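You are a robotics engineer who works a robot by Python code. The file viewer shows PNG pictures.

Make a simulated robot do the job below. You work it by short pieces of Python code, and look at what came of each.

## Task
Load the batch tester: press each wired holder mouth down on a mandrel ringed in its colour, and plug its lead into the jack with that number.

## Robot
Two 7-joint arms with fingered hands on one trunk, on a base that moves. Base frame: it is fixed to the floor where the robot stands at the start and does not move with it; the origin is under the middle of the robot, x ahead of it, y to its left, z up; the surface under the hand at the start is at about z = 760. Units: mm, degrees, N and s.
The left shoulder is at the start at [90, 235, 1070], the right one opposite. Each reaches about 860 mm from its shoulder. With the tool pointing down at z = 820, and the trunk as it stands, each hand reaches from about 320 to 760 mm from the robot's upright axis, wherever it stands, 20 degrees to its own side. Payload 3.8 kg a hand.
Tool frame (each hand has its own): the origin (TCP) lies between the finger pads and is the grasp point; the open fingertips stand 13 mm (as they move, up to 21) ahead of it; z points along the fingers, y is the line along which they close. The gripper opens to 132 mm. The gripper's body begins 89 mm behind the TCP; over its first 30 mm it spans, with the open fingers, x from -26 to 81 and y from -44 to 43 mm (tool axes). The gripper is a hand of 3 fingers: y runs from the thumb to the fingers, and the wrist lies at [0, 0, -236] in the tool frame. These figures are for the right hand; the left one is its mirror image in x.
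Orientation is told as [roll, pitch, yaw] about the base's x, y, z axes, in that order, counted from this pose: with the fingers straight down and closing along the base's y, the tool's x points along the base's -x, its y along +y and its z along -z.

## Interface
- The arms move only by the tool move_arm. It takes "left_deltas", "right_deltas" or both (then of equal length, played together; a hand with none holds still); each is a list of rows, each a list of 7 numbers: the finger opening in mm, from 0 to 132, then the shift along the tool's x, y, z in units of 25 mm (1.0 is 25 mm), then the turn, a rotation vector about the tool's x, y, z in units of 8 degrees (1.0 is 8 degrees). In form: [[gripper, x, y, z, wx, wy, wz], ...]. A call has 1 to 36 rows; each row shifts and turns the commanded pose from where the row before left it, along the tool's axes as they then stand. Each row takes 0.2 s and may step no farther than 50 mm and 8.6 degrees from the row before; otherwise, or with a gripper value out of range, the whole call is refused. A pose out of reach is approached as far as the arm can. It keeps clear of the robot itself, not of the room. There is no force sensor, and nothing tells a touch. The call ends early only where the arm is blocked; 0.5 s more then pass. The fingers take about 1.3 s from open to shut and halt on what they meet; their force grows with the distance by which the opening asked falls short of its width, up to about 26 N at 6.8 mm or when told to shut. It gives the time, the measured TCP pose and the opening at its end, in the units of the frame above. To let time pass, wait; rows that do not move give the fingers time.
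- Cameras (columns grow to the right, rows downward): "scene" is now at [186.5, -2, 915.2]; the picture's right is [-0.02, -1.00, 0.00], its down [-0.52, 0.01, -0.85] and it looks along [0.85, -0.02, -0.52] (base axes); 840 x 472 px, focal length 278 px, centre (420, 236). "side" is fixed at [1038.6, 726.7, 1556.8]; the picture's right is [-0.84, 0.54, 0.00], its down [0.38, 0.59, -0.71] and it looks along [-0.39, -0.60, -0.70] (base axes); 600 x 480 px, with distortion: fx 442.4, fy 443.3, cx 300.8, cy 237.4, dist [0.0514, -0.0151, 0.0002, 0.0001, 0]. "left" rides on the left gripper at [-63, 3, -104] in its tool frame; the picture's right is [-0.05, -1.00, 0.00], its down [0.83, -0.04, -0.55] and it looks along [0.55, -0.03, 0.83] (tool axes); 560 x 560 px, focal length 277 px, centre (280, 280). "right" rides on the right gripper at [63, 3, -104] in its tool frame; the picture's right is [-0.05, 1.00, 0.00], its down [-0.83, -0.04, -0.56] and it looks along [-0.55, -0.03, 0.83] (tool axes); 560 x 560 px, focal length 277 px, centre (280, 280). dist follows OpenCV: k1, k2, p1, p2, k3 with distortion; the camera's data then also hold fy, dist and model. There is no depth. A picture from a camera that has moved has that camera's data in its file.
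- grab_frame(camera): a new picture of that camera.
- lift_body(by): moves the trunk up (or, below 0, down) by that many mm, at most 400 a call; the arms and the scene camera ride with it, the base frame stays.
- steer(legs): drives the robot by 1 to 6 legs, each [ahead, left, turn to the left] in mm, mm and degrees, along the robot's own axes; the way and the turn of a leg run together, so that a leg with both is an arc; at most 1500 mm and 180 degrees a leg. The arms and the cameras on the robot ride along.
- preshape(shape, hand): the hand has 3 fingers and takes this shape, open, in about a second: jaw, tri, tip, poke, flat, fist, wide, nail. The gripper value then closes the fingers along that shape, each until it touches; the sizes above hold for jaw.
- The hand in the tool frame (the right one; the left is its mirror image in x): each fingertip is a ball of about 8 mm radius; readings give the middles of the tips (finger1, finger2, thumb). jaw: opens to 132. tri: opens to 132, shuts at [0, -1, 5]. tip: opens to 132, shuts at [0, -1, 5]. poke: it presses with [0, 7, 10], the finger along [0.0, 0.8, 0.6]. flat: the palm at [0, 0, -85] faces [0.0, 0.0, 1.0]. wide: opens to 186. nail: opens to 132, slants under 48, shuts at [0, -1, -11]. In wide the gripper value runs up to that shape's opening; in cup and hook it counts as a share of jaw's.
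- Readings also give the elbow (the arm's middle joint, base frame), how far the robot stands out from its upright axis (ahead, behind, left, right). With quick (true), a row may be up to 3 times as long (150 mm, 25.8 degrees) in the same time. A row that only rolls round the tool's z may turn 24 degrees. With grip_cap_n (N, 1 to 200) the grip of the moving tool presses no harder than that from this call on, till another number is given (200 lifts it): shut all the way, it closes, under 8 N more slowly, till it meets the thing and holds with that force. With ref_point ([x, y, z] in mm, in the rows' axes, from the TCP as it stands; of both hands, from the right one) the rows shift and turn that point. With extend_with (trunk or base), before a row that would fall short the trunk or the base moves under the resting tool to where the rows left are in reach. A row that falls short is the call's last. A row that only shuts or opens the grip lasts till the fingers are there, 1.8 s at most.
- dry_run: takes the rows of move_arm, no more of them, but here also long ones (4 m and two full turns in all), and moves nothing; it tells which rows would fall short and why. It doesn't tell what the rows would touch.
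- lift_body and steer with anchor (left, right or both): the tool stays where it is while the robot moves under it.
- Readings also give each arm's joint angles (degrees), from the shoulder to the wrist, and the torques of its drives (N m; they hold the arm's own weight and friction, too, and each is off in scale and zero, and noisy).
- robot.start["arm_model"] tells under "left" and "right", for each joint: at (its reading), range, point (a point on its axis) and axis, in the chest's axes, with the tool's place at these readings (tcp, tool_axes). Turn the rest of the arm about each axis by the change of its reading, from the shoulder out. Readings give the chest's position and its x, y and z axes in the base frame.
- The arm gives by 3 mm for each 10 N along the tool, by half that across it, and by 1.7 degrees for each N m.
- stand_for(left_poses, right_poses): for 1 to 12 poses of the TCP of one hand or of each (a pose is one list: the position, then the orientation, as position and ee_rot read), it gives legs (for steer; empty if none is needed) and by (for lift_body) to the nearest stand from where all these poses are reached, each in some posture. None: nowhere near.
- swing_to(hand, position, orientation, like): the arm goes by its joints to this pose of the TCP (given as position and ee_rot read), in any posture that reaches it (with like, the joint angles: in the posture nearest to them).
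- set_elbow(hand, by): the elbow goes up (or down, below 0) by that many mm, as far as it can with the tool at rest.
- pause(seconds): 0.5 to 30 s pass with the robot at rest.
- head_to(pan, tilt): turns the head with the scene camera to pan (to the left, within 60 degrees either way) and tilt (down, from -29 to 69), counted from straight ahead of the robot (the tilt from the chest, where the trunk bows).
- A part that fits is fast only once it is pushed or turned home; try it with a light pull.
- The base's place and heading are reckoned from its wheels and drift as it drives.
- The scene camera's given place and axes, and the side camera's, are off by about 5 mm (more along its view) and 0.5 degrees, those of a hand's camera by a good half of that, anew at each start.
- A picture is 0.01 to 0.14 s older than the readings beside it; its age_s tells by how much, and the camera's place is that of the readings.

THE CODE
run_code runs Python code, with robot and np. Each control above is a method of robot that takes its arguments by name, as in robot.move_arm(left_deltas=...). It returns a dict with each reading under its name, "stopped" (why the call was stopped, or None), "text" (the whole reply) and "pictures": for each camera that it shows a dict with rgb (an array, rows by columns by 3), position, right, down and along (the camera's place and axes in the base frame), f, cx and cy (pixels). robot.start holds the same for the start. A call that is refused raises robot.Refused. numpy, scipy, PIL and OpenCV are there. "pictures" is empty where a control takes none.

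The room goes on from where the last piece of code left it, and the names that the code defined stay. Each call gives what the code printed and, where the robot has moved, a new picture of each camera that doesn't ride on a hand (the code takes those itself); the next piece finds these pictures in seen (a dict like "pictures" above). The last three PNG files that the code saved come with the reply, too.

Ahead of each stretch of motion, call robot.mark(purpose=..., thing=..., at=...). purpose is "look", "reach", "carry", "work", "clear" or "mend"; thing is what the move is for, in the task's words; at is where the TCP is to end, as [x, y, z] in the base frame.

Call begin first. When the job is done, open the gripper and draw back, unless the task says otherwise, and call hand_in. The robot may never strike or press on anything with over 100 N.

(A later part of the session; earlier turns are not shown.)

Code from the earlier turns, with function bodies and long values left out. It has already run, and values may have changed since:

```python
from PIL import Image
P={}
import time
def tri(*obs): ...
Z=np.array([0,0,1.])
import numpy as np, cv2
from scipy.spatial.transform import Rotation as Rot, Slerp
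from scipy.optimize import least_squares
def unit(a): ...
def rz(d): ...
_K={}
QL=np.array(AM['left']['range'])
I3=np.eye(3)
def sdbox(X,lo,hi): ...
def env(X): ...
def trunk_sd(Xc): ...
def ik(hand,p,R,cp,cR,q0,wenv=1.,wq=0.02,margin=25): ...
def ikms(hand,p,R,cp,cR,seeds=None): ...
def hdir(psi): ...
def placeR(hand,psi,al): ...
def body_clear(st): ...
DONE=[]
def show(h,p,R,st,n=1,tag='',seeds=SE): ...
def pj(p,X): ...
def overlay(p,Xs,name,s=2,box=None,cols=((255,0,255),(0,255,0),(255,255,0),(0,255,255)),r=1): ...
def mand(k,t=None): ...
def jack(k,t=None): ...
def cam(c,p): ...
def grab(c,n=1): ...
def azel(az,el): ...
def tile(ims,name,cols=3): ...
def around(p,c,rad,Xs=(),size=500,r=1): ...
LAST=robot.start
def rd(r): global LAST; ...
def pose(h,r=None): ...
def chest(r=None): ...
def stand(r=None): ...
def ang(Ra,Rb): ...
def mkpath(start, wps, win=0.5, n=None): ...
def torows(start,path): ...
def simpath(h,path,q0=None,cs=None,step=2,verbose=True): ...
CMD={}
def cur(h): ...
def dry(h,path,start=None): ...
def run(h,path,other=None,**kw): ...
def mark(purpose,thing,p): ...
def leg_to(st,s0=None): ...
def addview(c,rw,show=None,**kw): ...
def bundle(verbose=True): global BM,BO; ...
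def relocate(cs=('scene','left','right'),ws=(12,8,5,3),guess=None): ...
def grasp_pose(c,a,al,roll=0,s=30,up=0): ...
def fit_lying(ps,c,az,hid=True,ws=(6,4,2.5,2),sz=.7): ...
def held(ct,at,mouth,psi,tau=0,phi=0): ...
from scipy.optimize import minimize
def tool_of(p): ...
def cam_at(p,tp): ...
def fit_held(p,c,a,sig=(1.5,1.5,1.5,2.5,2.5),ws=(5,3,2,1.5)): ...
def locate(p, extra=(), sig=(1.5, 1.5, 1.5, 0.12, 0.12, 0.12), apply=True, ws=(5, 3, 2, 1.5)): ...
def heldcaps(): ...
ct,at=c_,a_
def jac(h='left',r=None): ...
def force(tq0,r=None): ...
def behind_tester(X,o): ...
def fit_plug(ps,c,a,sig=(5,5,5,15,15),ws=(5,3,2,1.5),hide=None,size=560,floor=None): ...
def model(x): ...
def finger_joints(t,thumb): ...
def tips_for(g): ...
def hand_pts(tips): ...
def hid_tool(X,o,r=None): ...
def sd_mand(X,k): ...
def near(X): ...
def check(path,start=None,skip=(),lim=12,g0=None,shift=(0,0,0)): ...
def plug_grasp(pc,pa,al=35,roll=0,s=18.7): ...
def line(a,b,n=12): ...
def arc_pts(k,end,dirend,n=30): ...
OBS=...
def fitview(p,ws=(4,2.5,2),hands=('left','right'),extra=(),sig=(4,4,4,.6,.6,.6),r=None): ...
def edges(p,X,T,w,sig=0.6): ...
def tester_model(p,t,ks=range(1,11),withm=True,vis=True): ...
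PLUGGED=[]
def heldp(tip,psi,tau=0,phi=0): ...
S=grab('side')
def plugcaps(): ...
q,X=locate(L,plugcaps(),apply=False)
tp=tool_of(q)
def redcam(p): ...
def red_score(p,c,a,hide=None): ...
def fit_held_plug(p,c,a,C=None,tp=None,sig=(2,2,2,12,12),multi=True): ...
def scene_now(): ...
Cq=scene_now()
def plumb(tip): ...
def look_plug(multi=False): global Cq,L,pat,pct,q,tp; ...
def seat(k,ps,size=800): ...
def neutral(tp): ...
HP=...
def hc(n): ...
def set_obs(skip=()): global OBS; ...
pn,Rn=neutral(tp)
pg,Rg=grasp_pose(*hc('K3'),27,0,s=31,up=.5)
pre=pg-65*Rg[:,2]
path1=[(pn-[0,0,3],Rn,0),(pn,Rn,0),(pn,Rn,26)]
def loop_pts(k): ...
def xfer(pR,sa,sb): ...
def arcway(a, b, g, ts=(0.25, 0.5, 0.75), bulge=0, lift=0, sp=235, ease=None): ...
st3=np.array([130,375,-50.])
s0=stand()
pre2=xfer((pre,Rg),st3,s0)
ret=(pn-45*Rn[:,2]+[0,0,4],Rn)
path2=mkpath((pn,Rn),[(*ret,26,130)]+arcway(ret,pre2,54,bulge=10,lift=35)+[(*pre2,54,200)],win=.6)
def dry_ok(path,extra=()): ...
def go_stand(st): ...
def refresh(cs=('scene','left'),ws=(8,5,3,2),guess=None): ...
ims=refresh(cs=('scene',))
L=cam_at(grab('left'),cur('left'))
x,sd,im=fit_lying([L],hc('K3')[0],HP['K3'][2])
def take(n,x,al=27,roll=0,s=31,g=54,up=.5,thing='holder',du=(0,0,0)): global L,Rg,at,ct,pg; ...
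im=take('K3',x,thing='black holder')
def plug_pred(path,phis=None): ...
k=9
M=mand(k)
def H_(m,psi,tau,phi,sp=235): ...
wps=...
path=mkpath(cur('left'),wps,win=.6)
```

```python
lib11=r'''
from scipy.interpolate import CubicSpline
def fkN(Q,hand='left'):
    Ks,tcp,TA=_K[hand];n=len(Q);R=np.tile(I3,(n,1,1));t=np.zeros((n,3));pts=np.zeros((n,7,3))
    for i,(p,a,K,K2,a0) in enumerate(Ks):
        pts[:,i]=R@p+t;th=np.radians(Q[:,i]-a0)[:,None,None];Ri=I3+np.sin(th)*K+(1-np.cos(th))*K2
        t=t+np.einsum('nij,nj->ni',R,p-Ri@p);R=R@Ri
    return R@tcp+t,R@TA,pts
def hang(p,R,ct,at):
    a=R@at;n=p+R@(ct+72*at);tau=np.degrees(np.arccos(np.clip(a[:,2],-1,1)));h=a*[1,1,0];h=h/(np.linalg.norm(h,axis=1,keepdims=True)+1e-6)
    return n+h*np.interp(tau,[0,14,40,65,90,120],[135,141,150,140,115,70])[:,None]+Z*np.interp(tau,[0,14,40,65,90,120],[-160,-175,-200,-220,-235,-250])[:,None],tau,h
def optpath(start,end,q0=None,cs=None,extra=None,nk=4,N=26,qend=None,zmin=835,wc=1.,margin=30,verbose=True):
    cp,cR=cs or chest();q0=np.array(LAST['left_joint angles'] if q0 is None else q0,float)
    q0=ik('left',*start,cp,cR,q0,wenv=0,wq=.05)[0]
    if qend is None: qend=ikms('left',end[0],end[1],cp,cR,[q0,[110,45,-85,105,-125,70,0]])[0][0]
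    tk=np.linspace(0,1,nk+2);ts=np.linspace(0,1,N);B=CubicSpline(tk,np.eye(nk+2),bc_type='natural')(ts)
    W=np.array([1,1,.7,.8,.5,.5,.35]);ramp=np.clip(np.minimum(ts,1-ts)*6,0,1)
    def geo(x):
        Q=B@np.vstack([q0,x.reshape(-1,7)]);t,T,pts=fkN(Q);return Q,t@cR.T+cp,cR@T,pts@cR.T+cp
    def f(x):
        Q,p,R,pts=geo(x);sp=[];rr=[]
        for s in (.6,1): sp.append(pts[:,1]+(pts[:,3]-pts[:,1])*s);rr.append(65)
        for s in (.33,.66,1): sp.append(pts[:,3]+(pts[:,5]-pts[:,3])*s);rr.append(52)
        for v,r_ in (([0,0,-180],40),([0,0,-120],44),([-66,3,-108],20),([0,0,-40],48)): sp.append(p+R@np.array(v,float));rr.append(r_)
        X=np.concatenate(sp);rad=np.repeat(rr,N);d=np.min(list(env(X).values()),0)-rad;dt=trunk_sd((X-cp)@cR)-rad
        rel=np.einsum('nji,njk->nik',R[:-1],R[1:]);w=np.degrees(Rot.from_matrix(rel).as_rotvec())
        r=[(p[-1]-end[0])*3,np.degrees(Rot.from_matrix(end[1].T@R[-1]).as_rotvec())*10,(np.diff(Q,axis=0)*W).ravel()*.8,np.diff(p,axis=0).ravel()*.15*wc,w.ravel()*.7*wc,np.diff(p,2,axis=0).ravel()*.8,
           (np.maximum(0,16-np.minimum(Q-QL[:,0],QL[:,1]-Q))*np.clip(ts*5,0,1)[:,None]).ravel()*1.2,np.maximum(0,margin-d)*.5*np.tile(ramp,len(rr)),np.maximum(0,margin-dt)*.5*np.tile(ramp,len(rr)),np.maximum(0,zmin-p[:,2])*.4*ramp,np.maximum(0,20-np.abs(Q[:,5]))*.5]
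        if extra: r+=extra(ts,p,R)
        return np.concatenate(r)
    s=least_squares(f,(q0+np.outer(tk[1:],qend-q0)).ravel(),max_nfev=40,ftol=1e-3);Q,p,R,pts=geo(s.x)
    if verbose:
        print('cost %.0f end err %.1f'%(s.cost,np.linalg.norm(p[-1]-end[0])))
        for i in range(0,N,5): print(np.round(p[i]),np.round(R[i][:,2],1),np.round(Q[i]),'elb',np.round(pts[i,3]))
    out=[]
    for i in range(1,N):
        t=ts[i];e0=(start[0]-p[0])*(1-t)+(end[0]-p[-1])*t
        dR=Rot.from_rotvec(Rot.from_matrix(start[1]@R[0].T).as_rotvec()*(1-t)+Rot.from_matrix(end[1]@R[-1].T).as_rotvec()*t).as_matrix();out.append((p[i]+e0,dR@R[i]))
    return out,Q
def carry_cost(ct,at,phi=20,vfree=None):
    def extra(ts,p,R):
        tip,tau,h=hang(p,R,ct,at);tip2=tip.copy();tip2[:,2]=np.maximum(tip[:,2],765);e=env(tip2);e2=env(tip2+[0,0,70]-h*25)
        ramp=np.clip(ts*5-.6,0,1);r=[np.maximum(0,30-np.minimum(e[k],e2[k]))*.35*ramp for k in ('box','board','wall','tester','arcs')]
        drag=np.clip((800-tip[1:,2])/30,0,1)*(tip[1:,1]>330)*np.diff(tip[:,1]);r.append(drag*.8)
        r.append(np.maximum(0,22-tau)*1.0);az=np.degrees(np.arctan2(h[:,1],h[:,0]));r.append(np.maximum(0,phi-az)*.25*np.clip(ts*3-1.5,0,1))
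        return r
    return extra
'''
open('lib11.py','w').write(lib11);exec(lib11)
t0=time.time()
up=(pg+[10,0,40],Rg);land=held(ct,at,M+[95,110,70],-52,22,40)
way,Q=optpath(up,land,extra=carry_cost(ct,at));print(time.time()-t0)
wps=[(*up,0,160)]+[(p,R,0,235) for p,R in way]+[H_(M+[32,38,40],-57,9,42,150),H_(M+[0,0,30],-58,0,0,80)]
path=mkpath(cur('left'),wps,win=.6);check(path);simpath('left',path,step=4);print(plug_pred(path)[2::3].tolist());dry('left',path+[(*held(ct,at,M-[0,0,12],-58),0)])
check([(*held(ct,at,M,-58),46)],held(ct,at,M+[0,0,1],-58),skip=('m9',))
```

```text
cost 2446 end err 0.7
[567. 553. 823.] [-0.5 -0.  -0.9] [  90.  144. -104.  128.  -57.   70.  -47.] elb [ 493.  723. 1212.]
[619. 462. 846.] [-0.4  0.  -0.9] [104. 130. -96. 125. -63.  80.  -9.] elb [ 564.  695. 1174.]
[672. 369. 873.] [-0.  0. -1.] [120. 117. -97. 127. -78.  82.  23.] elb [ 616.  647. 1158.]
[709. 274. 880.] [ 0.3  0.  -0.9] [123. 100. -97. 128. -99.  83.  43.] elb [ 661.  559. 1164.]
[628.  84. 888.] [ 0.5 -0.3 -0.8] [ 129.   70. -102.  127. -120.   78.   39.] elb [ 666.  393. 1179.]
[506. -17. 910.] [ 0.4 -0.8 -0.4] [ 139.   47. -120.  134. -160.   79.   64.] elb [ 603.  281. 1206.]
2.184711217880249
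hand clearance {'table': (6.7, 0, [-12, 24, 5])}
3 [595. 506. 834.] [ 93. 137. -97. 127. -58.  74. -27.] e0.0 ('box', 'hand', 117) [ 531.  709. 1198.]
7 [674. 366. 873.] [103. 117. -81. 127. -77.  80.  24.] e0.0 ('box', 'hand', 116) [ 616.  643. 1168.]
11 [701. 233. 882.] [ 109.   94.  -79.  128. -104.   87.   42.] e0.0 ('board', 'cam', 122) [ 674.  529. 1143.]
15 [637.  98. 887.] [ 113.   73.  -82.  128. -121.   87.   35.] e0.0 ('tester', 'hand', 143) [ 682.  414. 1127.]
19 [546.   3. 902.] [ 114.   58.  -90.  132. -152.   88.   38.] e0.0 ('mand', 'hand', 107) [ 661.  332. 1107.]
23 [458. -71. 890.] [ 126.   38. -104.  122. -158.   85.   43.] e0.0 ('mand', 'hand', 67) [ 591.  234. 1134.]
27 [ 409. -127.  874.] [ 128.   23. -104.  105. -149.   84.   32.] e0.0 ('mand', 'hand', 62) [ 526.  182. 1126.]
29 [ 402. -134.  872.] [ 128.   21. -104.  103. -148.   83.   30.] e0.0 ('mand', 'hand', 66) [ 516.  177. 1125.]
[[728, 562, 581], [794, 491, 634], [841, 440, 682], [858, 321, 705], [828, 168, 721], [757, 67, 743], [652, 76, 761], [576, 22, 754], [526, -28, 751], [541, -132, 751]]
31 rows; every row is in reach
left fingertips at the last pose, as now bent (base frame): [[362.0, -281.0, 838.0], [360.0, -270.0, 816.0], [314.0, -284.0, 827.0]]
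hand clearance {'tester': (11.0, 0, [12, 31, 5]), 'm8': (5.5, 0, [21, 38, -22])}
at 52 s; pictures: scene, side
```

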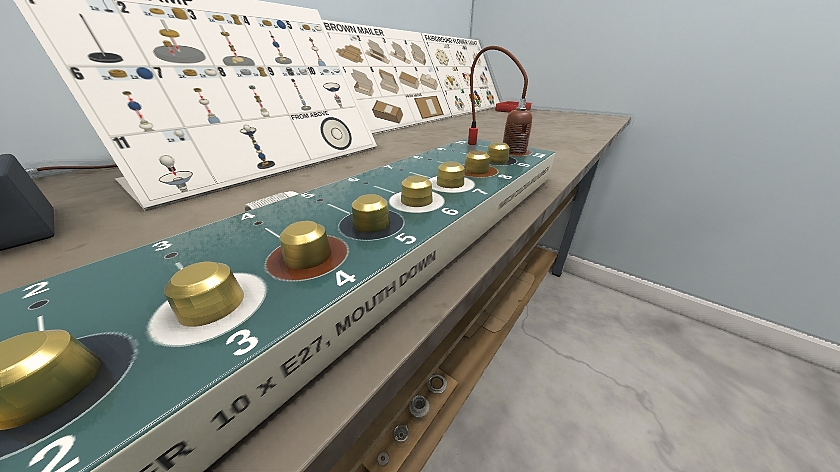

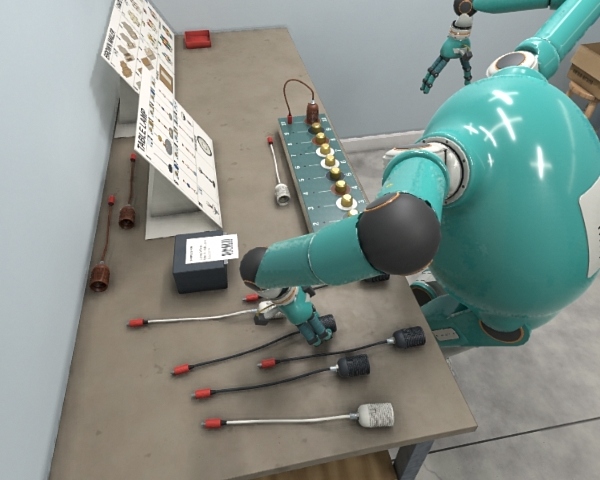

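```python
src=lib11[lib11.index('def optpath'):lib11.index('def carry_cost')].replace("margin=30,verbose=True)","margin=30,verbose=True,via=None)").replace("s=least_squares(f,(q0+np.outer(tk[1:],qend-q0)).ravel(),max_nfev=40,ftol=1e-3)","""Q0=q0+np.outer(tk[1:],qend-q0)
    if via is not None:
        for i in range(nk):
            t_,T_,_=fkN(Q0[i][None]);Q0[i]=ik('left',cp+cR@t_[0]+np.array(via)*np.sin(np.pi*tk[i+1])**.6,cR@T_[0],cp,cR,Q0[i],wenv=0)[0]
    s=least_squares(f,Q0.ravel(),max_nfev=60,ftol=1e-3);optpath.cost=s.cost""");exec(src)
def carry_cost(ct,at,phi=20,w=1.):
    def extra(ts,p,R):
        tip,tau,h=hang(p,R,ct,at);tip2=tip.copy();tip2[:,2]=np.maximum(tip[:,2],765);e=env(tip2);e2=env(tip2+[0,0,70]-h*20)
        ramp=np.clip(ts*6-.6,0,1);r=[np.maximum(0,30-np.minimum(e[k],e2[k]))*w*ramp for k in ('board','wall','tester','arcs')]
        r.append(np.maximum(0,25-sdbox(tip2,[698,280,400],[841,401,837]))*w*ramp)
        drag=np.clip((810-tip[1:,2])/40,0,1)*np.clip((tip[1:,1]-300)/60,0,1)*np.diff(tip[:,1]);r.append(drag*1.0)
        r.append(np.maximum(0,22-tau)*1.0);az=np.degrees(np.arctan2(h[:,1],h[:,0]));r.append(np.maximum(0,phi-az)*.25*np.clip(ts*3-1.5,0,1))
        return r
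    return extra
res=[]
for via in ([0,0,150],[-40,0,220]):
    way,Q=optpath(up,land,extra=carry_cost(ct,at),via=via,nk=5);res.append((optpath.cost,way))
    print(plug_pred([(p,R,0) for p,R in way])[1::2].tolist())
```

```text
cost 1226 end err 0.7
[567. 553. 823.] [-0.5 -0.  -0.9] [  90.  144. -104.  128.  -57.   70.  -47.] elb [ 493.  723. 1212.]
[661. 475. 936.] [-0.2  0.1 -1. ] [108. 132. -80. 123. -65.  97.  10.] elb [ 553.  703. 1178.]
[ 698.  358. 1025.] [ 0.3 -0.1 -1. ] [125. 120. -71. 128. -78.  99.  35.] elb [ 604.  659. 1168.]
[ 669.  196. 1040.] [ 0.5 -0.2 -0.8] [136.  91. -80. 128. -95.  99.  46.] elb [ 660.  511. 1201.]
[597.  55. 991.] [ 0.6 -0.4 -0.6] [ 138.   64.  -96.  128. -118.   91.   57.] elb [ 642.  364. 1218.]
[506. -17. 910.] [ 0.4 -0.8 -0.4] [ 139.   47. -120.  134. -160.   79.   64.] elb [ 604.  281. 1205.]
[[764, 566, 631], [802, 562, 693], [819, 559, 754], [818, 541, 802], [821, 490, 834], [824, 417, 855], [813, 349, 865], [786, 290, 864], [755, 229, 852], [725, 169, 830], [691, 125, 806], [653, 94, 779]]
cost 2664 end err 0.6
[567. 553. 823.] [-0.5 -0.  -0.9] [  90.  144. -104.  128.  -57.   70.  -47.] elb [ 493.  723. 1212.]
[566. 444. 835.] [-0.5  0.  -0.9] [102. 125. -99. 128. -56.  77.  -2.] elb [ 584.  679. 1170.]
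[552. 333. 836.] [-0.4  0.1 -0.9] [ 114.  107. -101.  128.  -59.   73.   37.] elb [ 649.  596. 1153.]
[546. 227. 839.] [-0.1  0.1 -1. ] [ 126.   84. -102.  129.  -76.   73.   76.] elb [ 676.  471. 1168.]
[539.  88. 858.] [ 0.4 -0.2 -0.9] [ 134.   59. -105.  129. -109.   77.   74.] elb [ 641.  334. 1192.]
[506. -17. 910.] [ 0.4 -0.8 -0.4] [ 141.   46. -123.  134. -160.   78.   67.] elb [ 595.  277. 1216.]
[[719, 544, 586], [714, 516, 592], [705, 487, 596], [695, 459, 601], [684, 431, 608], [675, 404, 617], [669, 376, 628], [669, 335, 640], [683, 264, 654], [697, 175, 677], [693, 106, 711], [661, 80, 747]]
at 52 s; pictures: none, as the robot has not moved
```

```python
way=res[0][1]
wps=[(*up,0,160)]+[(p,R,0,235) for p,R in way]+[H_(M+[32,38,42],-57,10,45,150),H_(M+[0,0,30],-58,0,0,80)]
path=mkpath(cur('left'),wps,win=.6);check(path);dry_ok(path,[(*held(ct,at,M-[0,0,12],-58),0)])
mark('carry','black holder',held(ct,at,M,-58)[0])
r=run('left',path)
def look_held(apply=True):
    global L,q,Cq,tp,ct,at,S
    L=grab('left');S=grab('side');ct,at,i1=fit_held(L,ct,at)
    q,X=locate(L,heldcaps(),apply=apply,sig=(2.5,2.5,2.5,.15,.15,.15),ws=(9,5,3,1.5));tp=tool_of(q);Cq=scene_now()
    print('mouth-M',tp[0]+tp[1]@ct-M,'axis',tp[1]@at)
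    tile([overlay(q,[X],None,1.7),i1],'a.png');tile([around(Cq,M+[60,0,40],120,[],800),around(S,M+[90,20,20],170,[],800)],'b.png')
look_held();tq0=np.array(LAST['left_joint torques'])
```

```text
hand clearance {'table': (6.7, 0, [-12, 24, 5])}
33 rows: every row is in reach
t 59.1 stopped None | tcp [ 401.99 -133.94  871.18] z [ 0.47 -0.76 -0.45] grip 30.5 q [119.5, 22.3, -95.4, 102.8, -153.9, 87.6, 21.9] elb [ 531.  184. 1082.]
   off cmd [-0.4   0.06 -0.65] 0.36 deg
held change [-0.93 -0.03  0.14  2.63  0.01] sd [0.45 0.07 0.5  0.35 0.14] -> [24.68  1.31 21.21] [-0.87  0.   -0.5 ] alpha 29.7 mid [-1.37  1.37  6.33]
locate n 107 true-cmd [ 0.14  0.   -0.95 -0.06 -0.03 -0.25] pic-cmd [ 1.15 -0.85 -0.08] sd [0.42 0.46 0.38]
mouth-M [ 1.12 -1.71 29.85] axis [-0.02  0.04  1.  ]
at 60 s; pictures: scene, side, a.png, b.png
```

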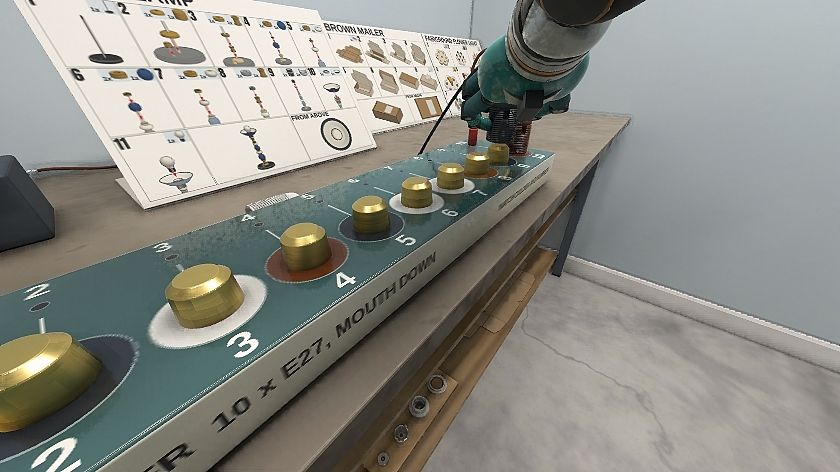

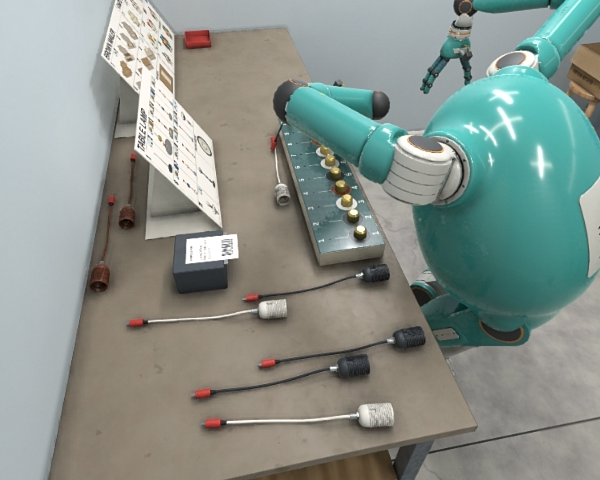

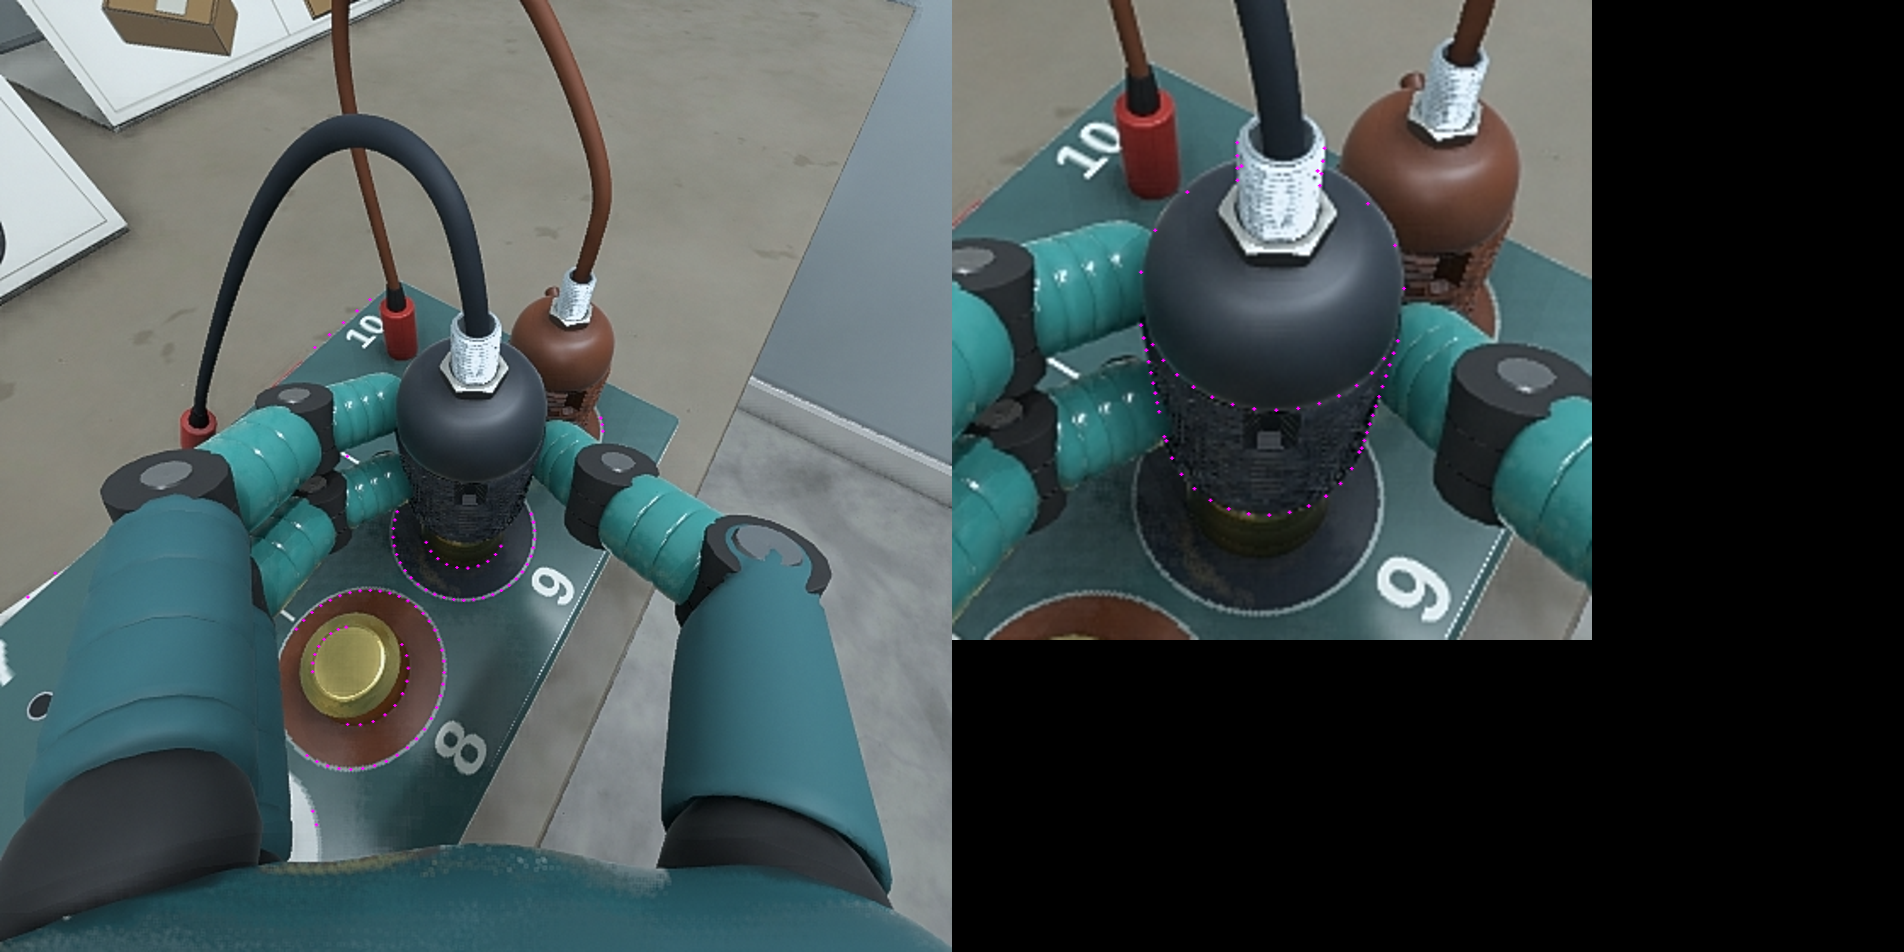

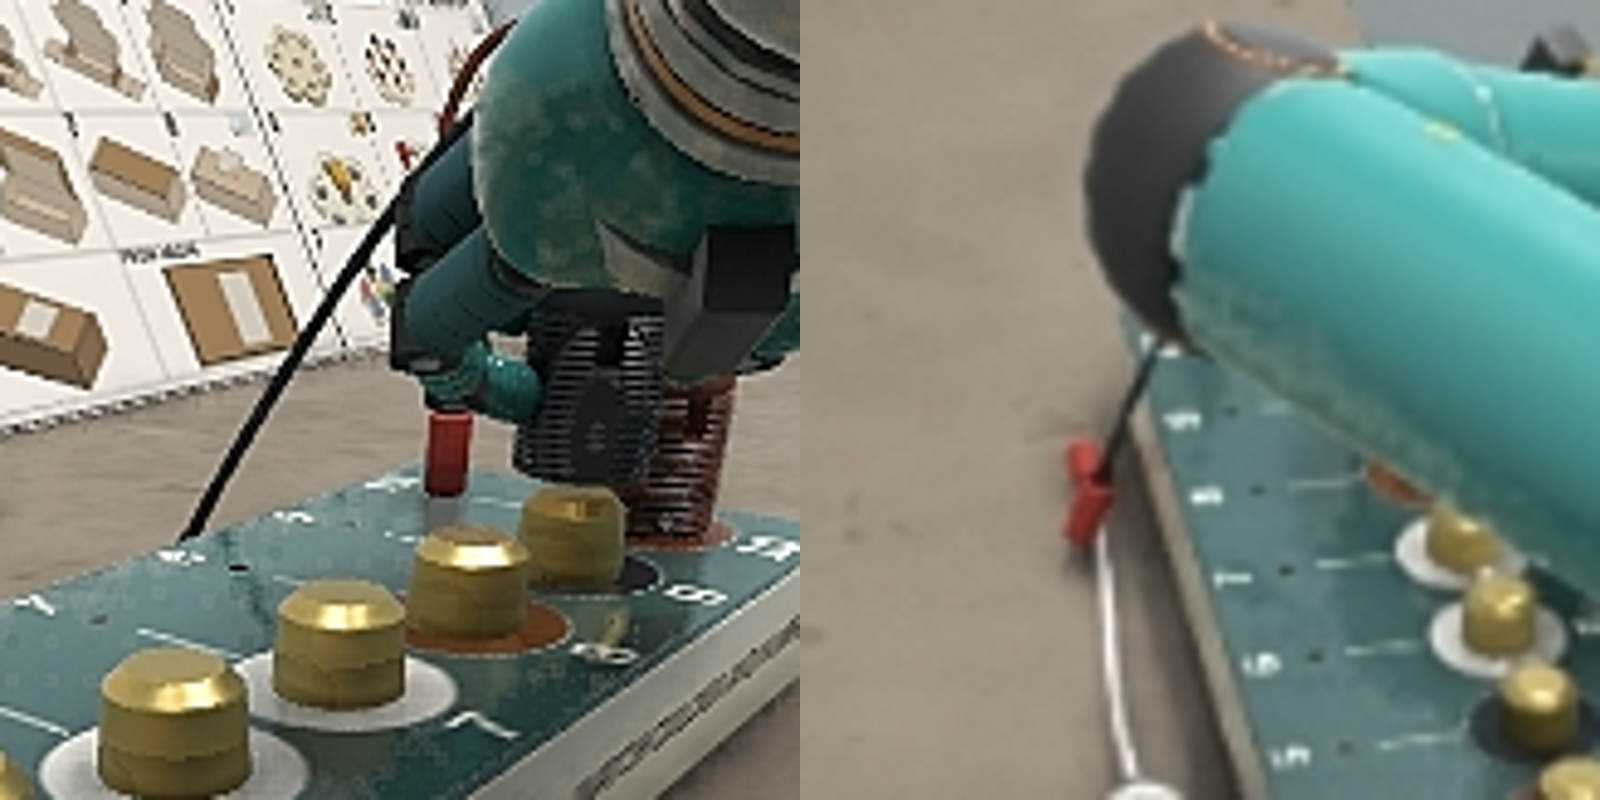

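```python
def press(psi,over=-10,thing='holder'):
    global seat_tp,ct,at,L,q,Cq,tp,S
    path=mkpath(cur('left'),[(*held(ct,at,M+[0,0,25],psi),0,20,12),(*held(ct,at,M+[0,0,over],psi),0,32)],win=.3);path+=[path[-1]]
    ok=held(ct,at,M+[0,0,2],psi);mark('work',thing,ok[0]);dry_ok(path)
    r=run('left',path);print('force',force(tq0),r['left_fingertips'])
    sv=CMD['left'];CMD['left']=ok;look_held(False);CMD['left']=sv;seat_tp=tp
press(-58,thing='black holder')
seat(9,[q])
```

```text
10 rows: every row is in reach
t 62.3 stopped None | tcp [ 400.84 -133.73  840.78] z [ 0.47 -0.74 -0.48] grip 30.6 q [116.8, 20.9, -96.4, 100.2, -154.8, 86.2, 22.2] elb [ 531.  183. 1068.]
   off cmd [-1.32 -0.15  9.43] 0.96 deg
force [ 1.48 -4.2  17.56] [[-11.8, 25.5, 5.4], [12.0, 23.8, 4.3], [0.2, -22.1, 4.2]]
held change [-1.43 -0.11 -0.43  0.23  0.2 ] sd [0.47 0.08 0.53 0.4  0.15] -> [23.18  1.3  20.89] [-0.87 -0.   -0.5 ] alpha 30.0 mid [-2.8   1.25  5.91]
locate n 86 true-cmd [ 0.44  0.12 -0.33 -0.08 -0.11 -0.05] pic-cmd [ 0.01 -0.74 -0.8 ] sd [0.35 0.42 0.37]
mouth-M [ 0.73 -0.33  3.14] axis [-0.01  0.    1.  ]
seat 9 [0.17 0.06 2.45] [0.14 0.22 0.6 ]
at 63 s; pictures: scene, side, a.png, b.png
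```

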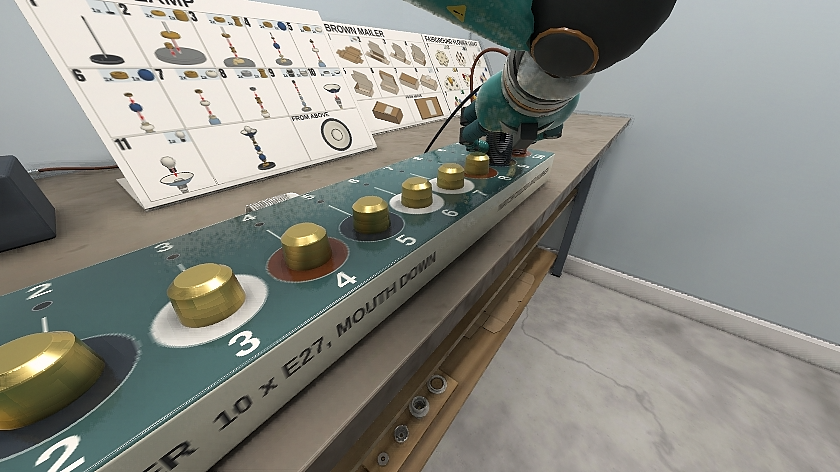

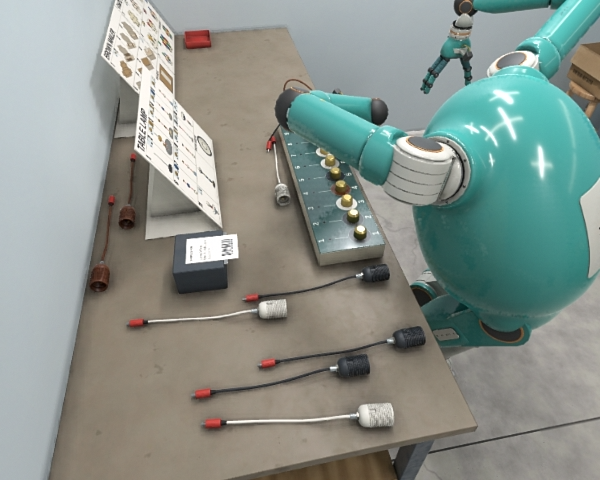

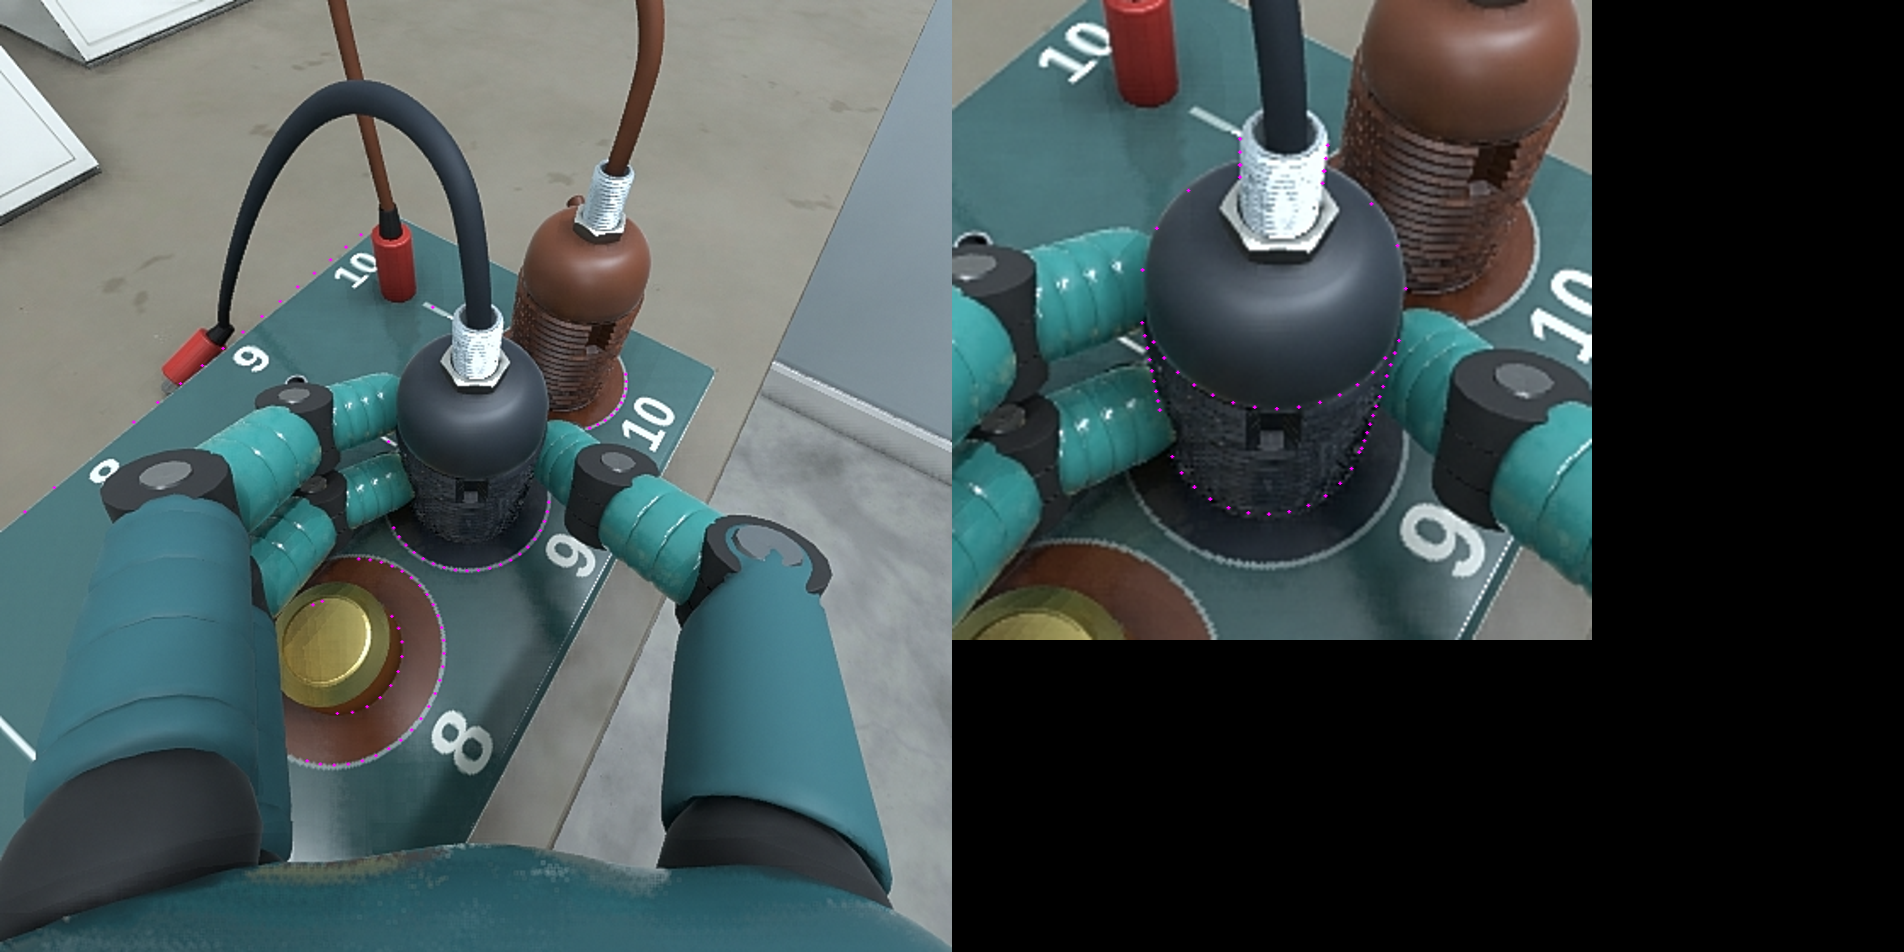

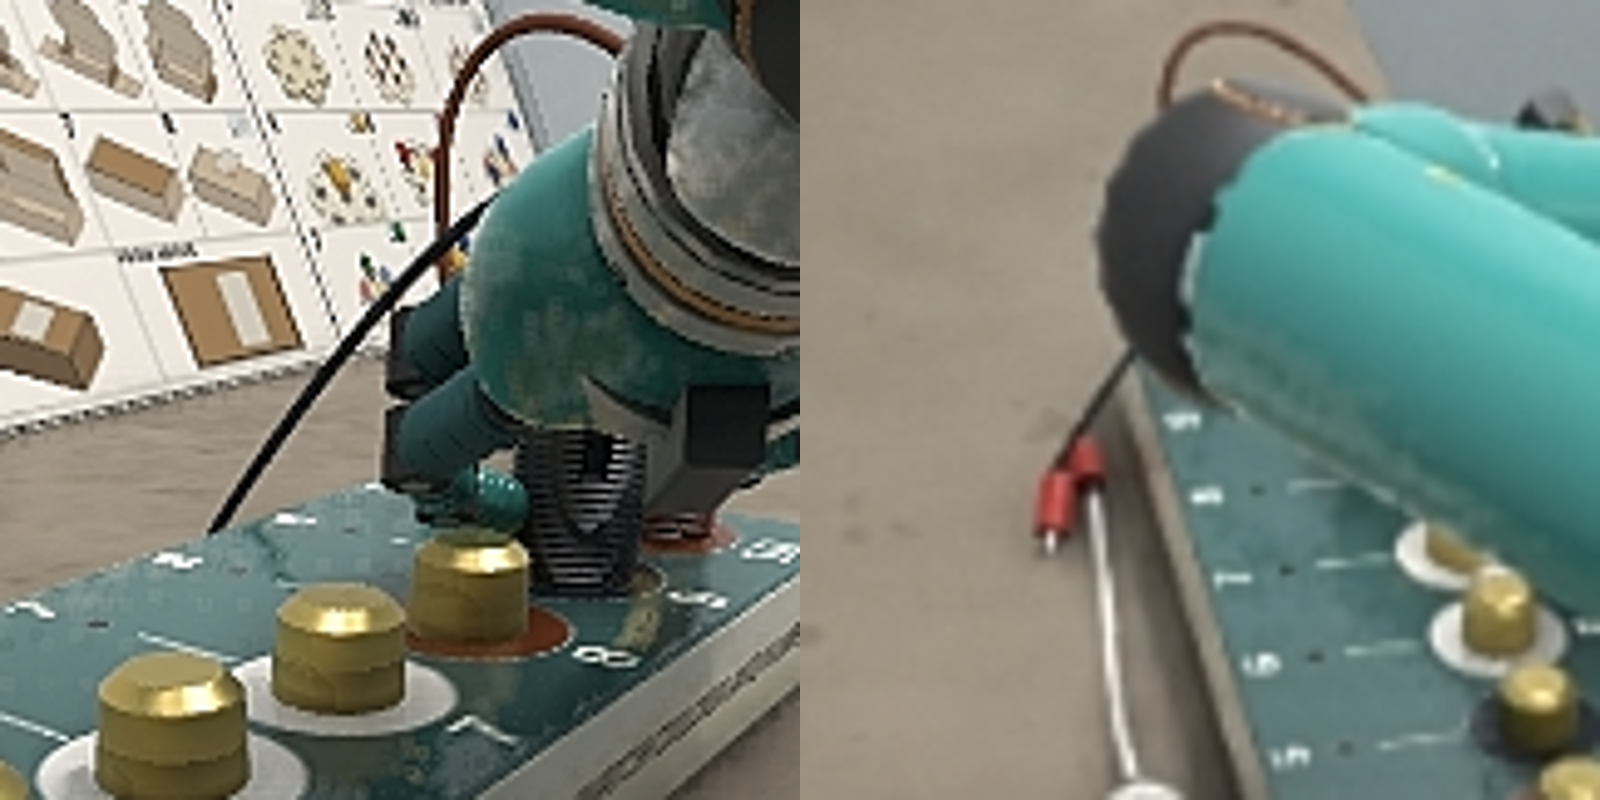

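```python
def red_blob(p,c,rad):
    r_=redcam(p)['red'];f=p['rgb'].astype(float);m=((r_>.6)&(f[...,0]>1.75*f[...,1])).astype(np.uint8)
    n,lab,st,ce=cv2.connectedComponentsWithStats(m);x=pj(p,c)
    return [(np.round(ce[i]+.5,1),st[i,4]) for i in range(1,n) if np.linalg.norm(ce[i]-x)<rad and st[i,4]>8]
def search_plug(ps,c0,az0=None,el0=30,sp=8,n=1500,hide=None,floor=True):
    ps=[redcam(p) for p in ps];rng=np.random.default_rng(1);hide=hide or [None]*len(ps)
    def ca(y):
        a=azel(y[3],y[4]);return y[:3]-13*a,a
    def low(y):
        c,a=ca(y);ce=np.sqrt(1-a[2]**2);return min(c[2]-7.4*ce,c[2]-8.4*a[2]-2.5*ce)-759.3
    def sc(y):
        c,a=ca(y);s=0
        for p,h in zip(ps,hide): s+=red_score(p,c,a,(lambda X,p=p,h=h:behind_tester(X,p['position'])|(h(X) if h else False)))*(1 if p['f']<300 else .5)
        return s-(.15*low(y)**2 if floor else 0)
    ys=[]
    for i in range(n):
        y=np.array([*(c0+rng.normal(size=3)*sp*.4),(az0+rng.normal()*20) if az0 is not None else rng.uniform(-180,180),np.clip(el0+rng.normal()*14,0,89)])
        if floor: y[2]-=low(y)
        ys.append((sc(y),y))
    ys.sort(key=lambda t:-t[0]);k=np.array([1,1,1,5,5.])
    rs=[minimize(lambda z:-sc(z*k),y/k,method='Nelder-Mead',options=dict(maxfev=350,initial_simplex=y/k+np.r_[np.zeros((1,5)),np.eye(5)*1.])) for s_,y in ys[:4]]
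    rs.sort(key=lambda r:r.fun);print([(round(-r.fun,1),np.round(r.x*k).tolist()) for r in rs[:3]]);return ca(rs[0].x*k)
A_=tri((q,207/1.7,342/1.7),(S,*(pj(S,M+[90,20,20]).round()+(np.array([1057-800,478])-400)/400*int(170*S['f']/((M+[90,20,20]-S['position'])@S['along'])))));print(A_)
pc,pa=search_plug([q,S],A_[0]+[2,10,-6],-100,25,4,600)
pc,pa,ims=fit_plug([q,S],pc,pa,ws=(2,1.5));tile(ims,'a.png')
```

```text
(array([ 555.3 , -145.96,  780.4 ]), [1.9, 1.9])
[(np.float64(26.5), [557.0, -137.0, 773.0, -118.0, 31.0]), (np.float64(26.5), [557.0, -137.0, 773.0, -118.0, 31.0]), (np.float64(26.5), [557.0, -137.0, 773.0, -118.0, 31.0])]
plug mid [ 559.7  -137.74  770.16] axis [-0.3  -0.86  0.42] az -109 el 25 tip [ 566.03 -119.42  761.1 ] sd [0.52 0.27 0.51 0.96 3.44]
at 63 s; pictures: a.png
```

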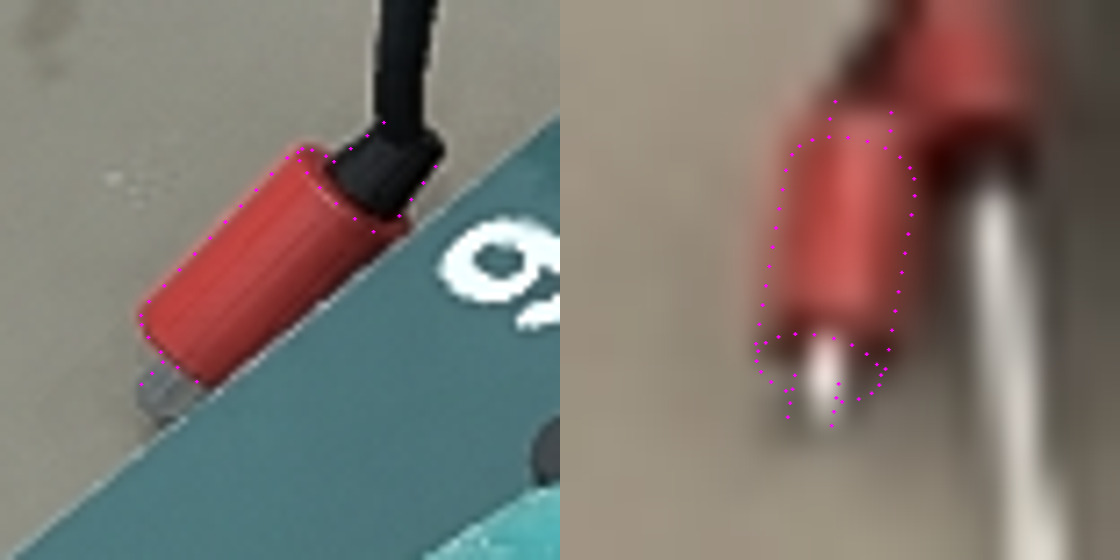

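```python
S0=cam('side',P['side']);DONEsv=list(DONE);PLsv=list(PLUGGED);DONE[:]=[];PLUGGED[:]=[]
qs,_,X,d,m=fitview(S0,ws=(2.5,1.5),hands=(),sig=(4,4,5,.3,.3,.3));print(d,m);DONE[:]=DONEsv;PLUGGED[:]=PLsv
DONE.append(9)
def set_obs(skip=(),lead=None):
    global OBS
    OBS={n:(line(hc(n)[0]+8*hc(n)[1],hc(n)[0]+45*hc(n)[1],6),19.5) for n in HP if n not in skip}
    if 'W3' in HP: OBS['W3plug']=(line([548,-186,767],[548,-161,767]),7.5);OBS['W3lead']=(line([548,-161,764],[556,68,775],60),2.7)
    for k in PLUGGED: OBS['loop%d'%k]=(loop_pts(k),3);OBS['plug%d'%k]=(line(jack(k),jack(k)+[0,0,24],6),7.5)
    if lead is not None:
        k,e=lead;t=np.linspace(0,1,40)[:,None];a=mand(k)+[0,0,75];h=unit((e-a)*[1,1,0]);b=a+[0,0,80];c=e+95*unit(-h*.45+Z*.89)
        OBS['lead']=((1-t)**3*a+3*t*(1-t)**2*b+3*t*t*(1-t)*c+t**3*e,2.7)
pc0=pc+[-.5,0,1.2];set_obs(lead=(9,pc0+34*pa));overlay(q,[OBS['lead'][0]],'a.png',1.5)
st4=np.array([130,285,-50.3])
for roll in (-18,-12,0,12):
    pgp,Rgp=plug_grasp(pc0,pa,28,roll,19.3);print(roll,pgp,Rgp[:,2]);check([(pgp,Rgp,25)],(pgp-60*Rgp[:,2],Rgp))
    show('left',pgp,Rgp,st4,1,'plug',[[118,40,-90,65,-80,80,-110]])
show('left',*grasp_pose(*hc('B2'),15,-22),st4,1,'B2',[[80,80,-50,60,-100,70,-130]])
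for psi in (-50,-58,-70,-90): show('left',mand(8)+[0,0,32],placeR('left',psi,27),st4,1,'place 8 %d'%psi,[[120,22,-95,102,-150,85,22]])
```

```text
[-0.42  0.75  1.17  0.03  0.03  0.02] 0.22081635025637059
-18 [ 556.01 -143.03  778.53] [ 0.28 -0.02 -0.96]
hand clearance {'tester': (-16.7, 0, [0, -42, -33]), 'loop10': (3.5, 0, [-68, 3, -110]), 'lead': (-5.5, 0, [0, -16, -112]), 'table': (0.8, 0, [0, -21, 4]), 'W3plug': (8.9, 0, [0, -21, 4]), 'W3lead': (1.5, 0, [0, -21, 4])}
plug [120.  34. -96.  76. -95.  78. -71.] err 0.0 ('tester', 'hand', 42) elb [ 586.  131. 1095.]
-12 [ 556.42 -143.12  778.64] [ 0.19 -0.   -0.98]
hand clearance {'tester': (-13.8, 0, [0, -42, -33]), 'lead': (1.9, 0, [0, -34, -87]), 'table': (2.7, 0, [0, -21, 4]), 'W3plug': (10.1, 0, [0, -21, 4]), 'W3lead': (2.3, 0, [0, -21, 4])}
plug [119.  35. -95.  73. -90.  77. -79.] err 0.0 ('tester', 'hand', 46) elb [ 590.  134. 1092.]
0 [ 557.25 -143.37  778.72] [ 0.02  0.05 -1.  ]
hand clearance {'lead': (4.0, 0, [-9, -21, -16]), 'tester': (-6.0, 0, [0, -42, -33]), 'table': (5.3, 0, [-12, 21, 5]), 'W3plug': (10.4, 0, [-12, 21, 5]), 'W3lead': (4.3, 0, [0, -21, 4])}
plug [117.  35. -92.  64. -80.  79. -96.] err 0.0 ('tester', 'cam', 55) elb [ 591.  135. 1081.]
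12 [ 558.05 -143.68  778.64] [-0.15  0.12 -0.98]
hand clearance {'lead': (6.0, 0, [-9, -22, -12]), 'table': (1.5, 0, [-12, 21, 5]), 'tester': (5.1, 0, [0, -38, -28]), 'W3plug': (7.6, 0, [-12, 21, 5]), 'W3lead': (6.3, 0, [0, -21, 4])}
plug [ 114.   31.  -87.   49.  -73.   86. -113.] err 0.0 ('tester', 'cam', 58) elb [ 578.  123. 1061.]
B2 [  76.   84.  -58.   57. -111.   74. -129.] err 0.0 ('board', 'fore', 19) elb [ 685.  429. 1049.]
place 8 -50 [ 137.   17. -116.  128. -138.  100.   61.] err 0.0 ('trunk', 'fore', 16) elb [ 484.   77. 1158.]
place 8 -58 [ 134.   22. -117.  132. -149.   99.   56.] err 0.0 ('trunk', 'fore', 18) elb [ 514.   90. 1152.]
place 8 -70 [ 150.   15. -135.  137. -159.   83.   72.] err 0.1 ('mand', 'hand', 27) elb [ 451.   89. 1222.]
place 8 -90 [  49.   33.  -35.  138. -164.   72.  -60.] err 12.0 ('tester', 'fore', -32) elb [555. 345. 798.]
at 63 s; pictures: a.png
```

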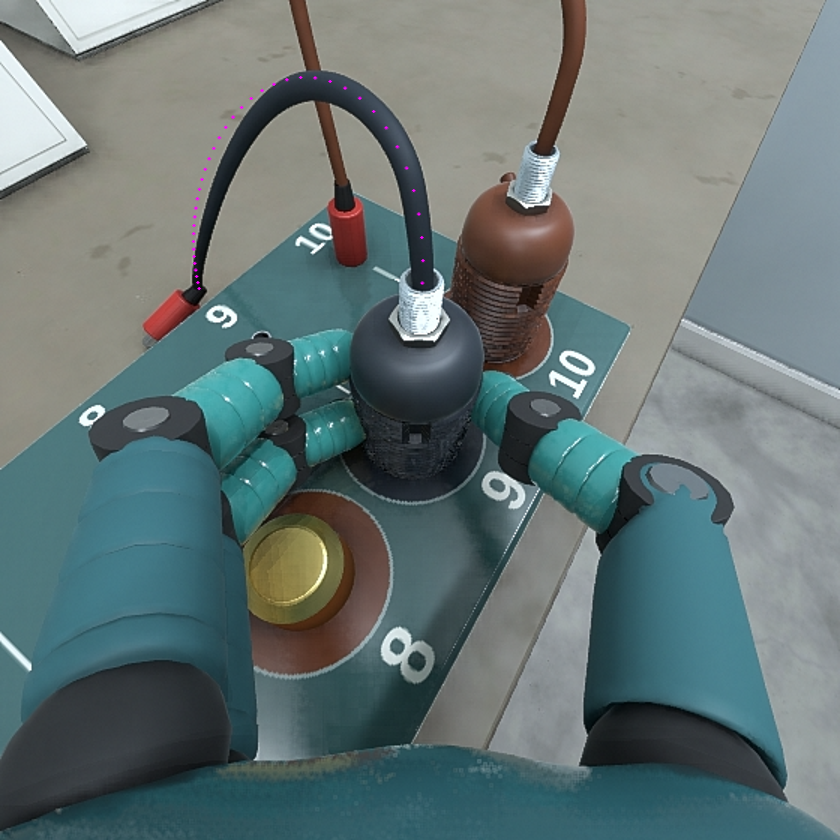

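```python
SIDE={k:v for k,v in qs.items() if not k.startswith('sm')}
def release_path(tp,g,back=(3,20)):
    pn,Rn=neutral(tp);p0=cur('left')[0]
    return [((p0+pn)/2,Rn,0),(pn,Rn,0),(pn,Rn,g)],pn,Rn
st4=np.array([130,292,-50.3]);s0=stand()
pgp,Rgp=plug_grasp(pc0,pa,28,10,19.3);prepl=pgp-62*Rgp[:,2];pre2=xfer((prepl,Rgp),st4,s0)
path1,pn,Rn=release_path(seat_tp,45)
Rm=Slerp([0,1],Rot.from_matrix([Rn,Rgp]));print(ang(Rn,Rgp))
path2=mkpath((pn,Rn),[(pn-8*Rn[:,2]+[0,0,16],Rn,45,90),(pn+[0,70,55],Rm(.2).as_matrix(),45,200),(pre2[0]+[-55,15,35],Rm(.7).as_matrix(),25,200),(*pre2,25,200)],win=.5)
check(path1[-1:]+path2,(pn,Rn),g0=45);simpath('left',path2,step=4)
check([(prepl,Rgp,25),(pgp,Rgp,25)],pre2)
dry_ok(path1+path2,[(*xfer((pgp,Rgp),st4,s0),25)])
```

```text
85.45356158442574
hand clearance {'m8': (7.0, 0, [21, 38, -22]), 'm9': (2.6, 1, [-12, 31, 5])}
3 [401. -85. 886.] [ 122.   32.  -91.  115. -141.   83.   13.] e0.0 ('mand', 'hand', 91) [ 572.  215. 1117.]
7 [465. -56. 885.] [ 119.   49.  -82.  108. -108.   68.  -36.] e0.0 ('mand', 'hand', 120) [ 634.  286. 1125.]
11 [538. -57. 858.] [114.  41. -75.  73. -84.  84. -89.] e0.0 ('mand', 'cam', 128) [ 617.  257. 1090.]
14 [566. -65. 840.] [ 115.   29.  -76.   44.  -81.   95. -113.] e0.0 ('tester', 'cam', 117) [ 568.  208. 1078.]
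hand clearance {'lead': (5.5, 1, [-9, -22, -12]), 'tester': (3.4, 1, [0, -42, -33]), 'table': (2.1, 1, [-12, 21, 5]), 'W3plug': (8.1, 1, [-12, 21, 5]), 'W3lead': (5.9, 1, [0, -21, 4])}
18 rows: every row is in reach
at 63 s; pictures: scene, side
```

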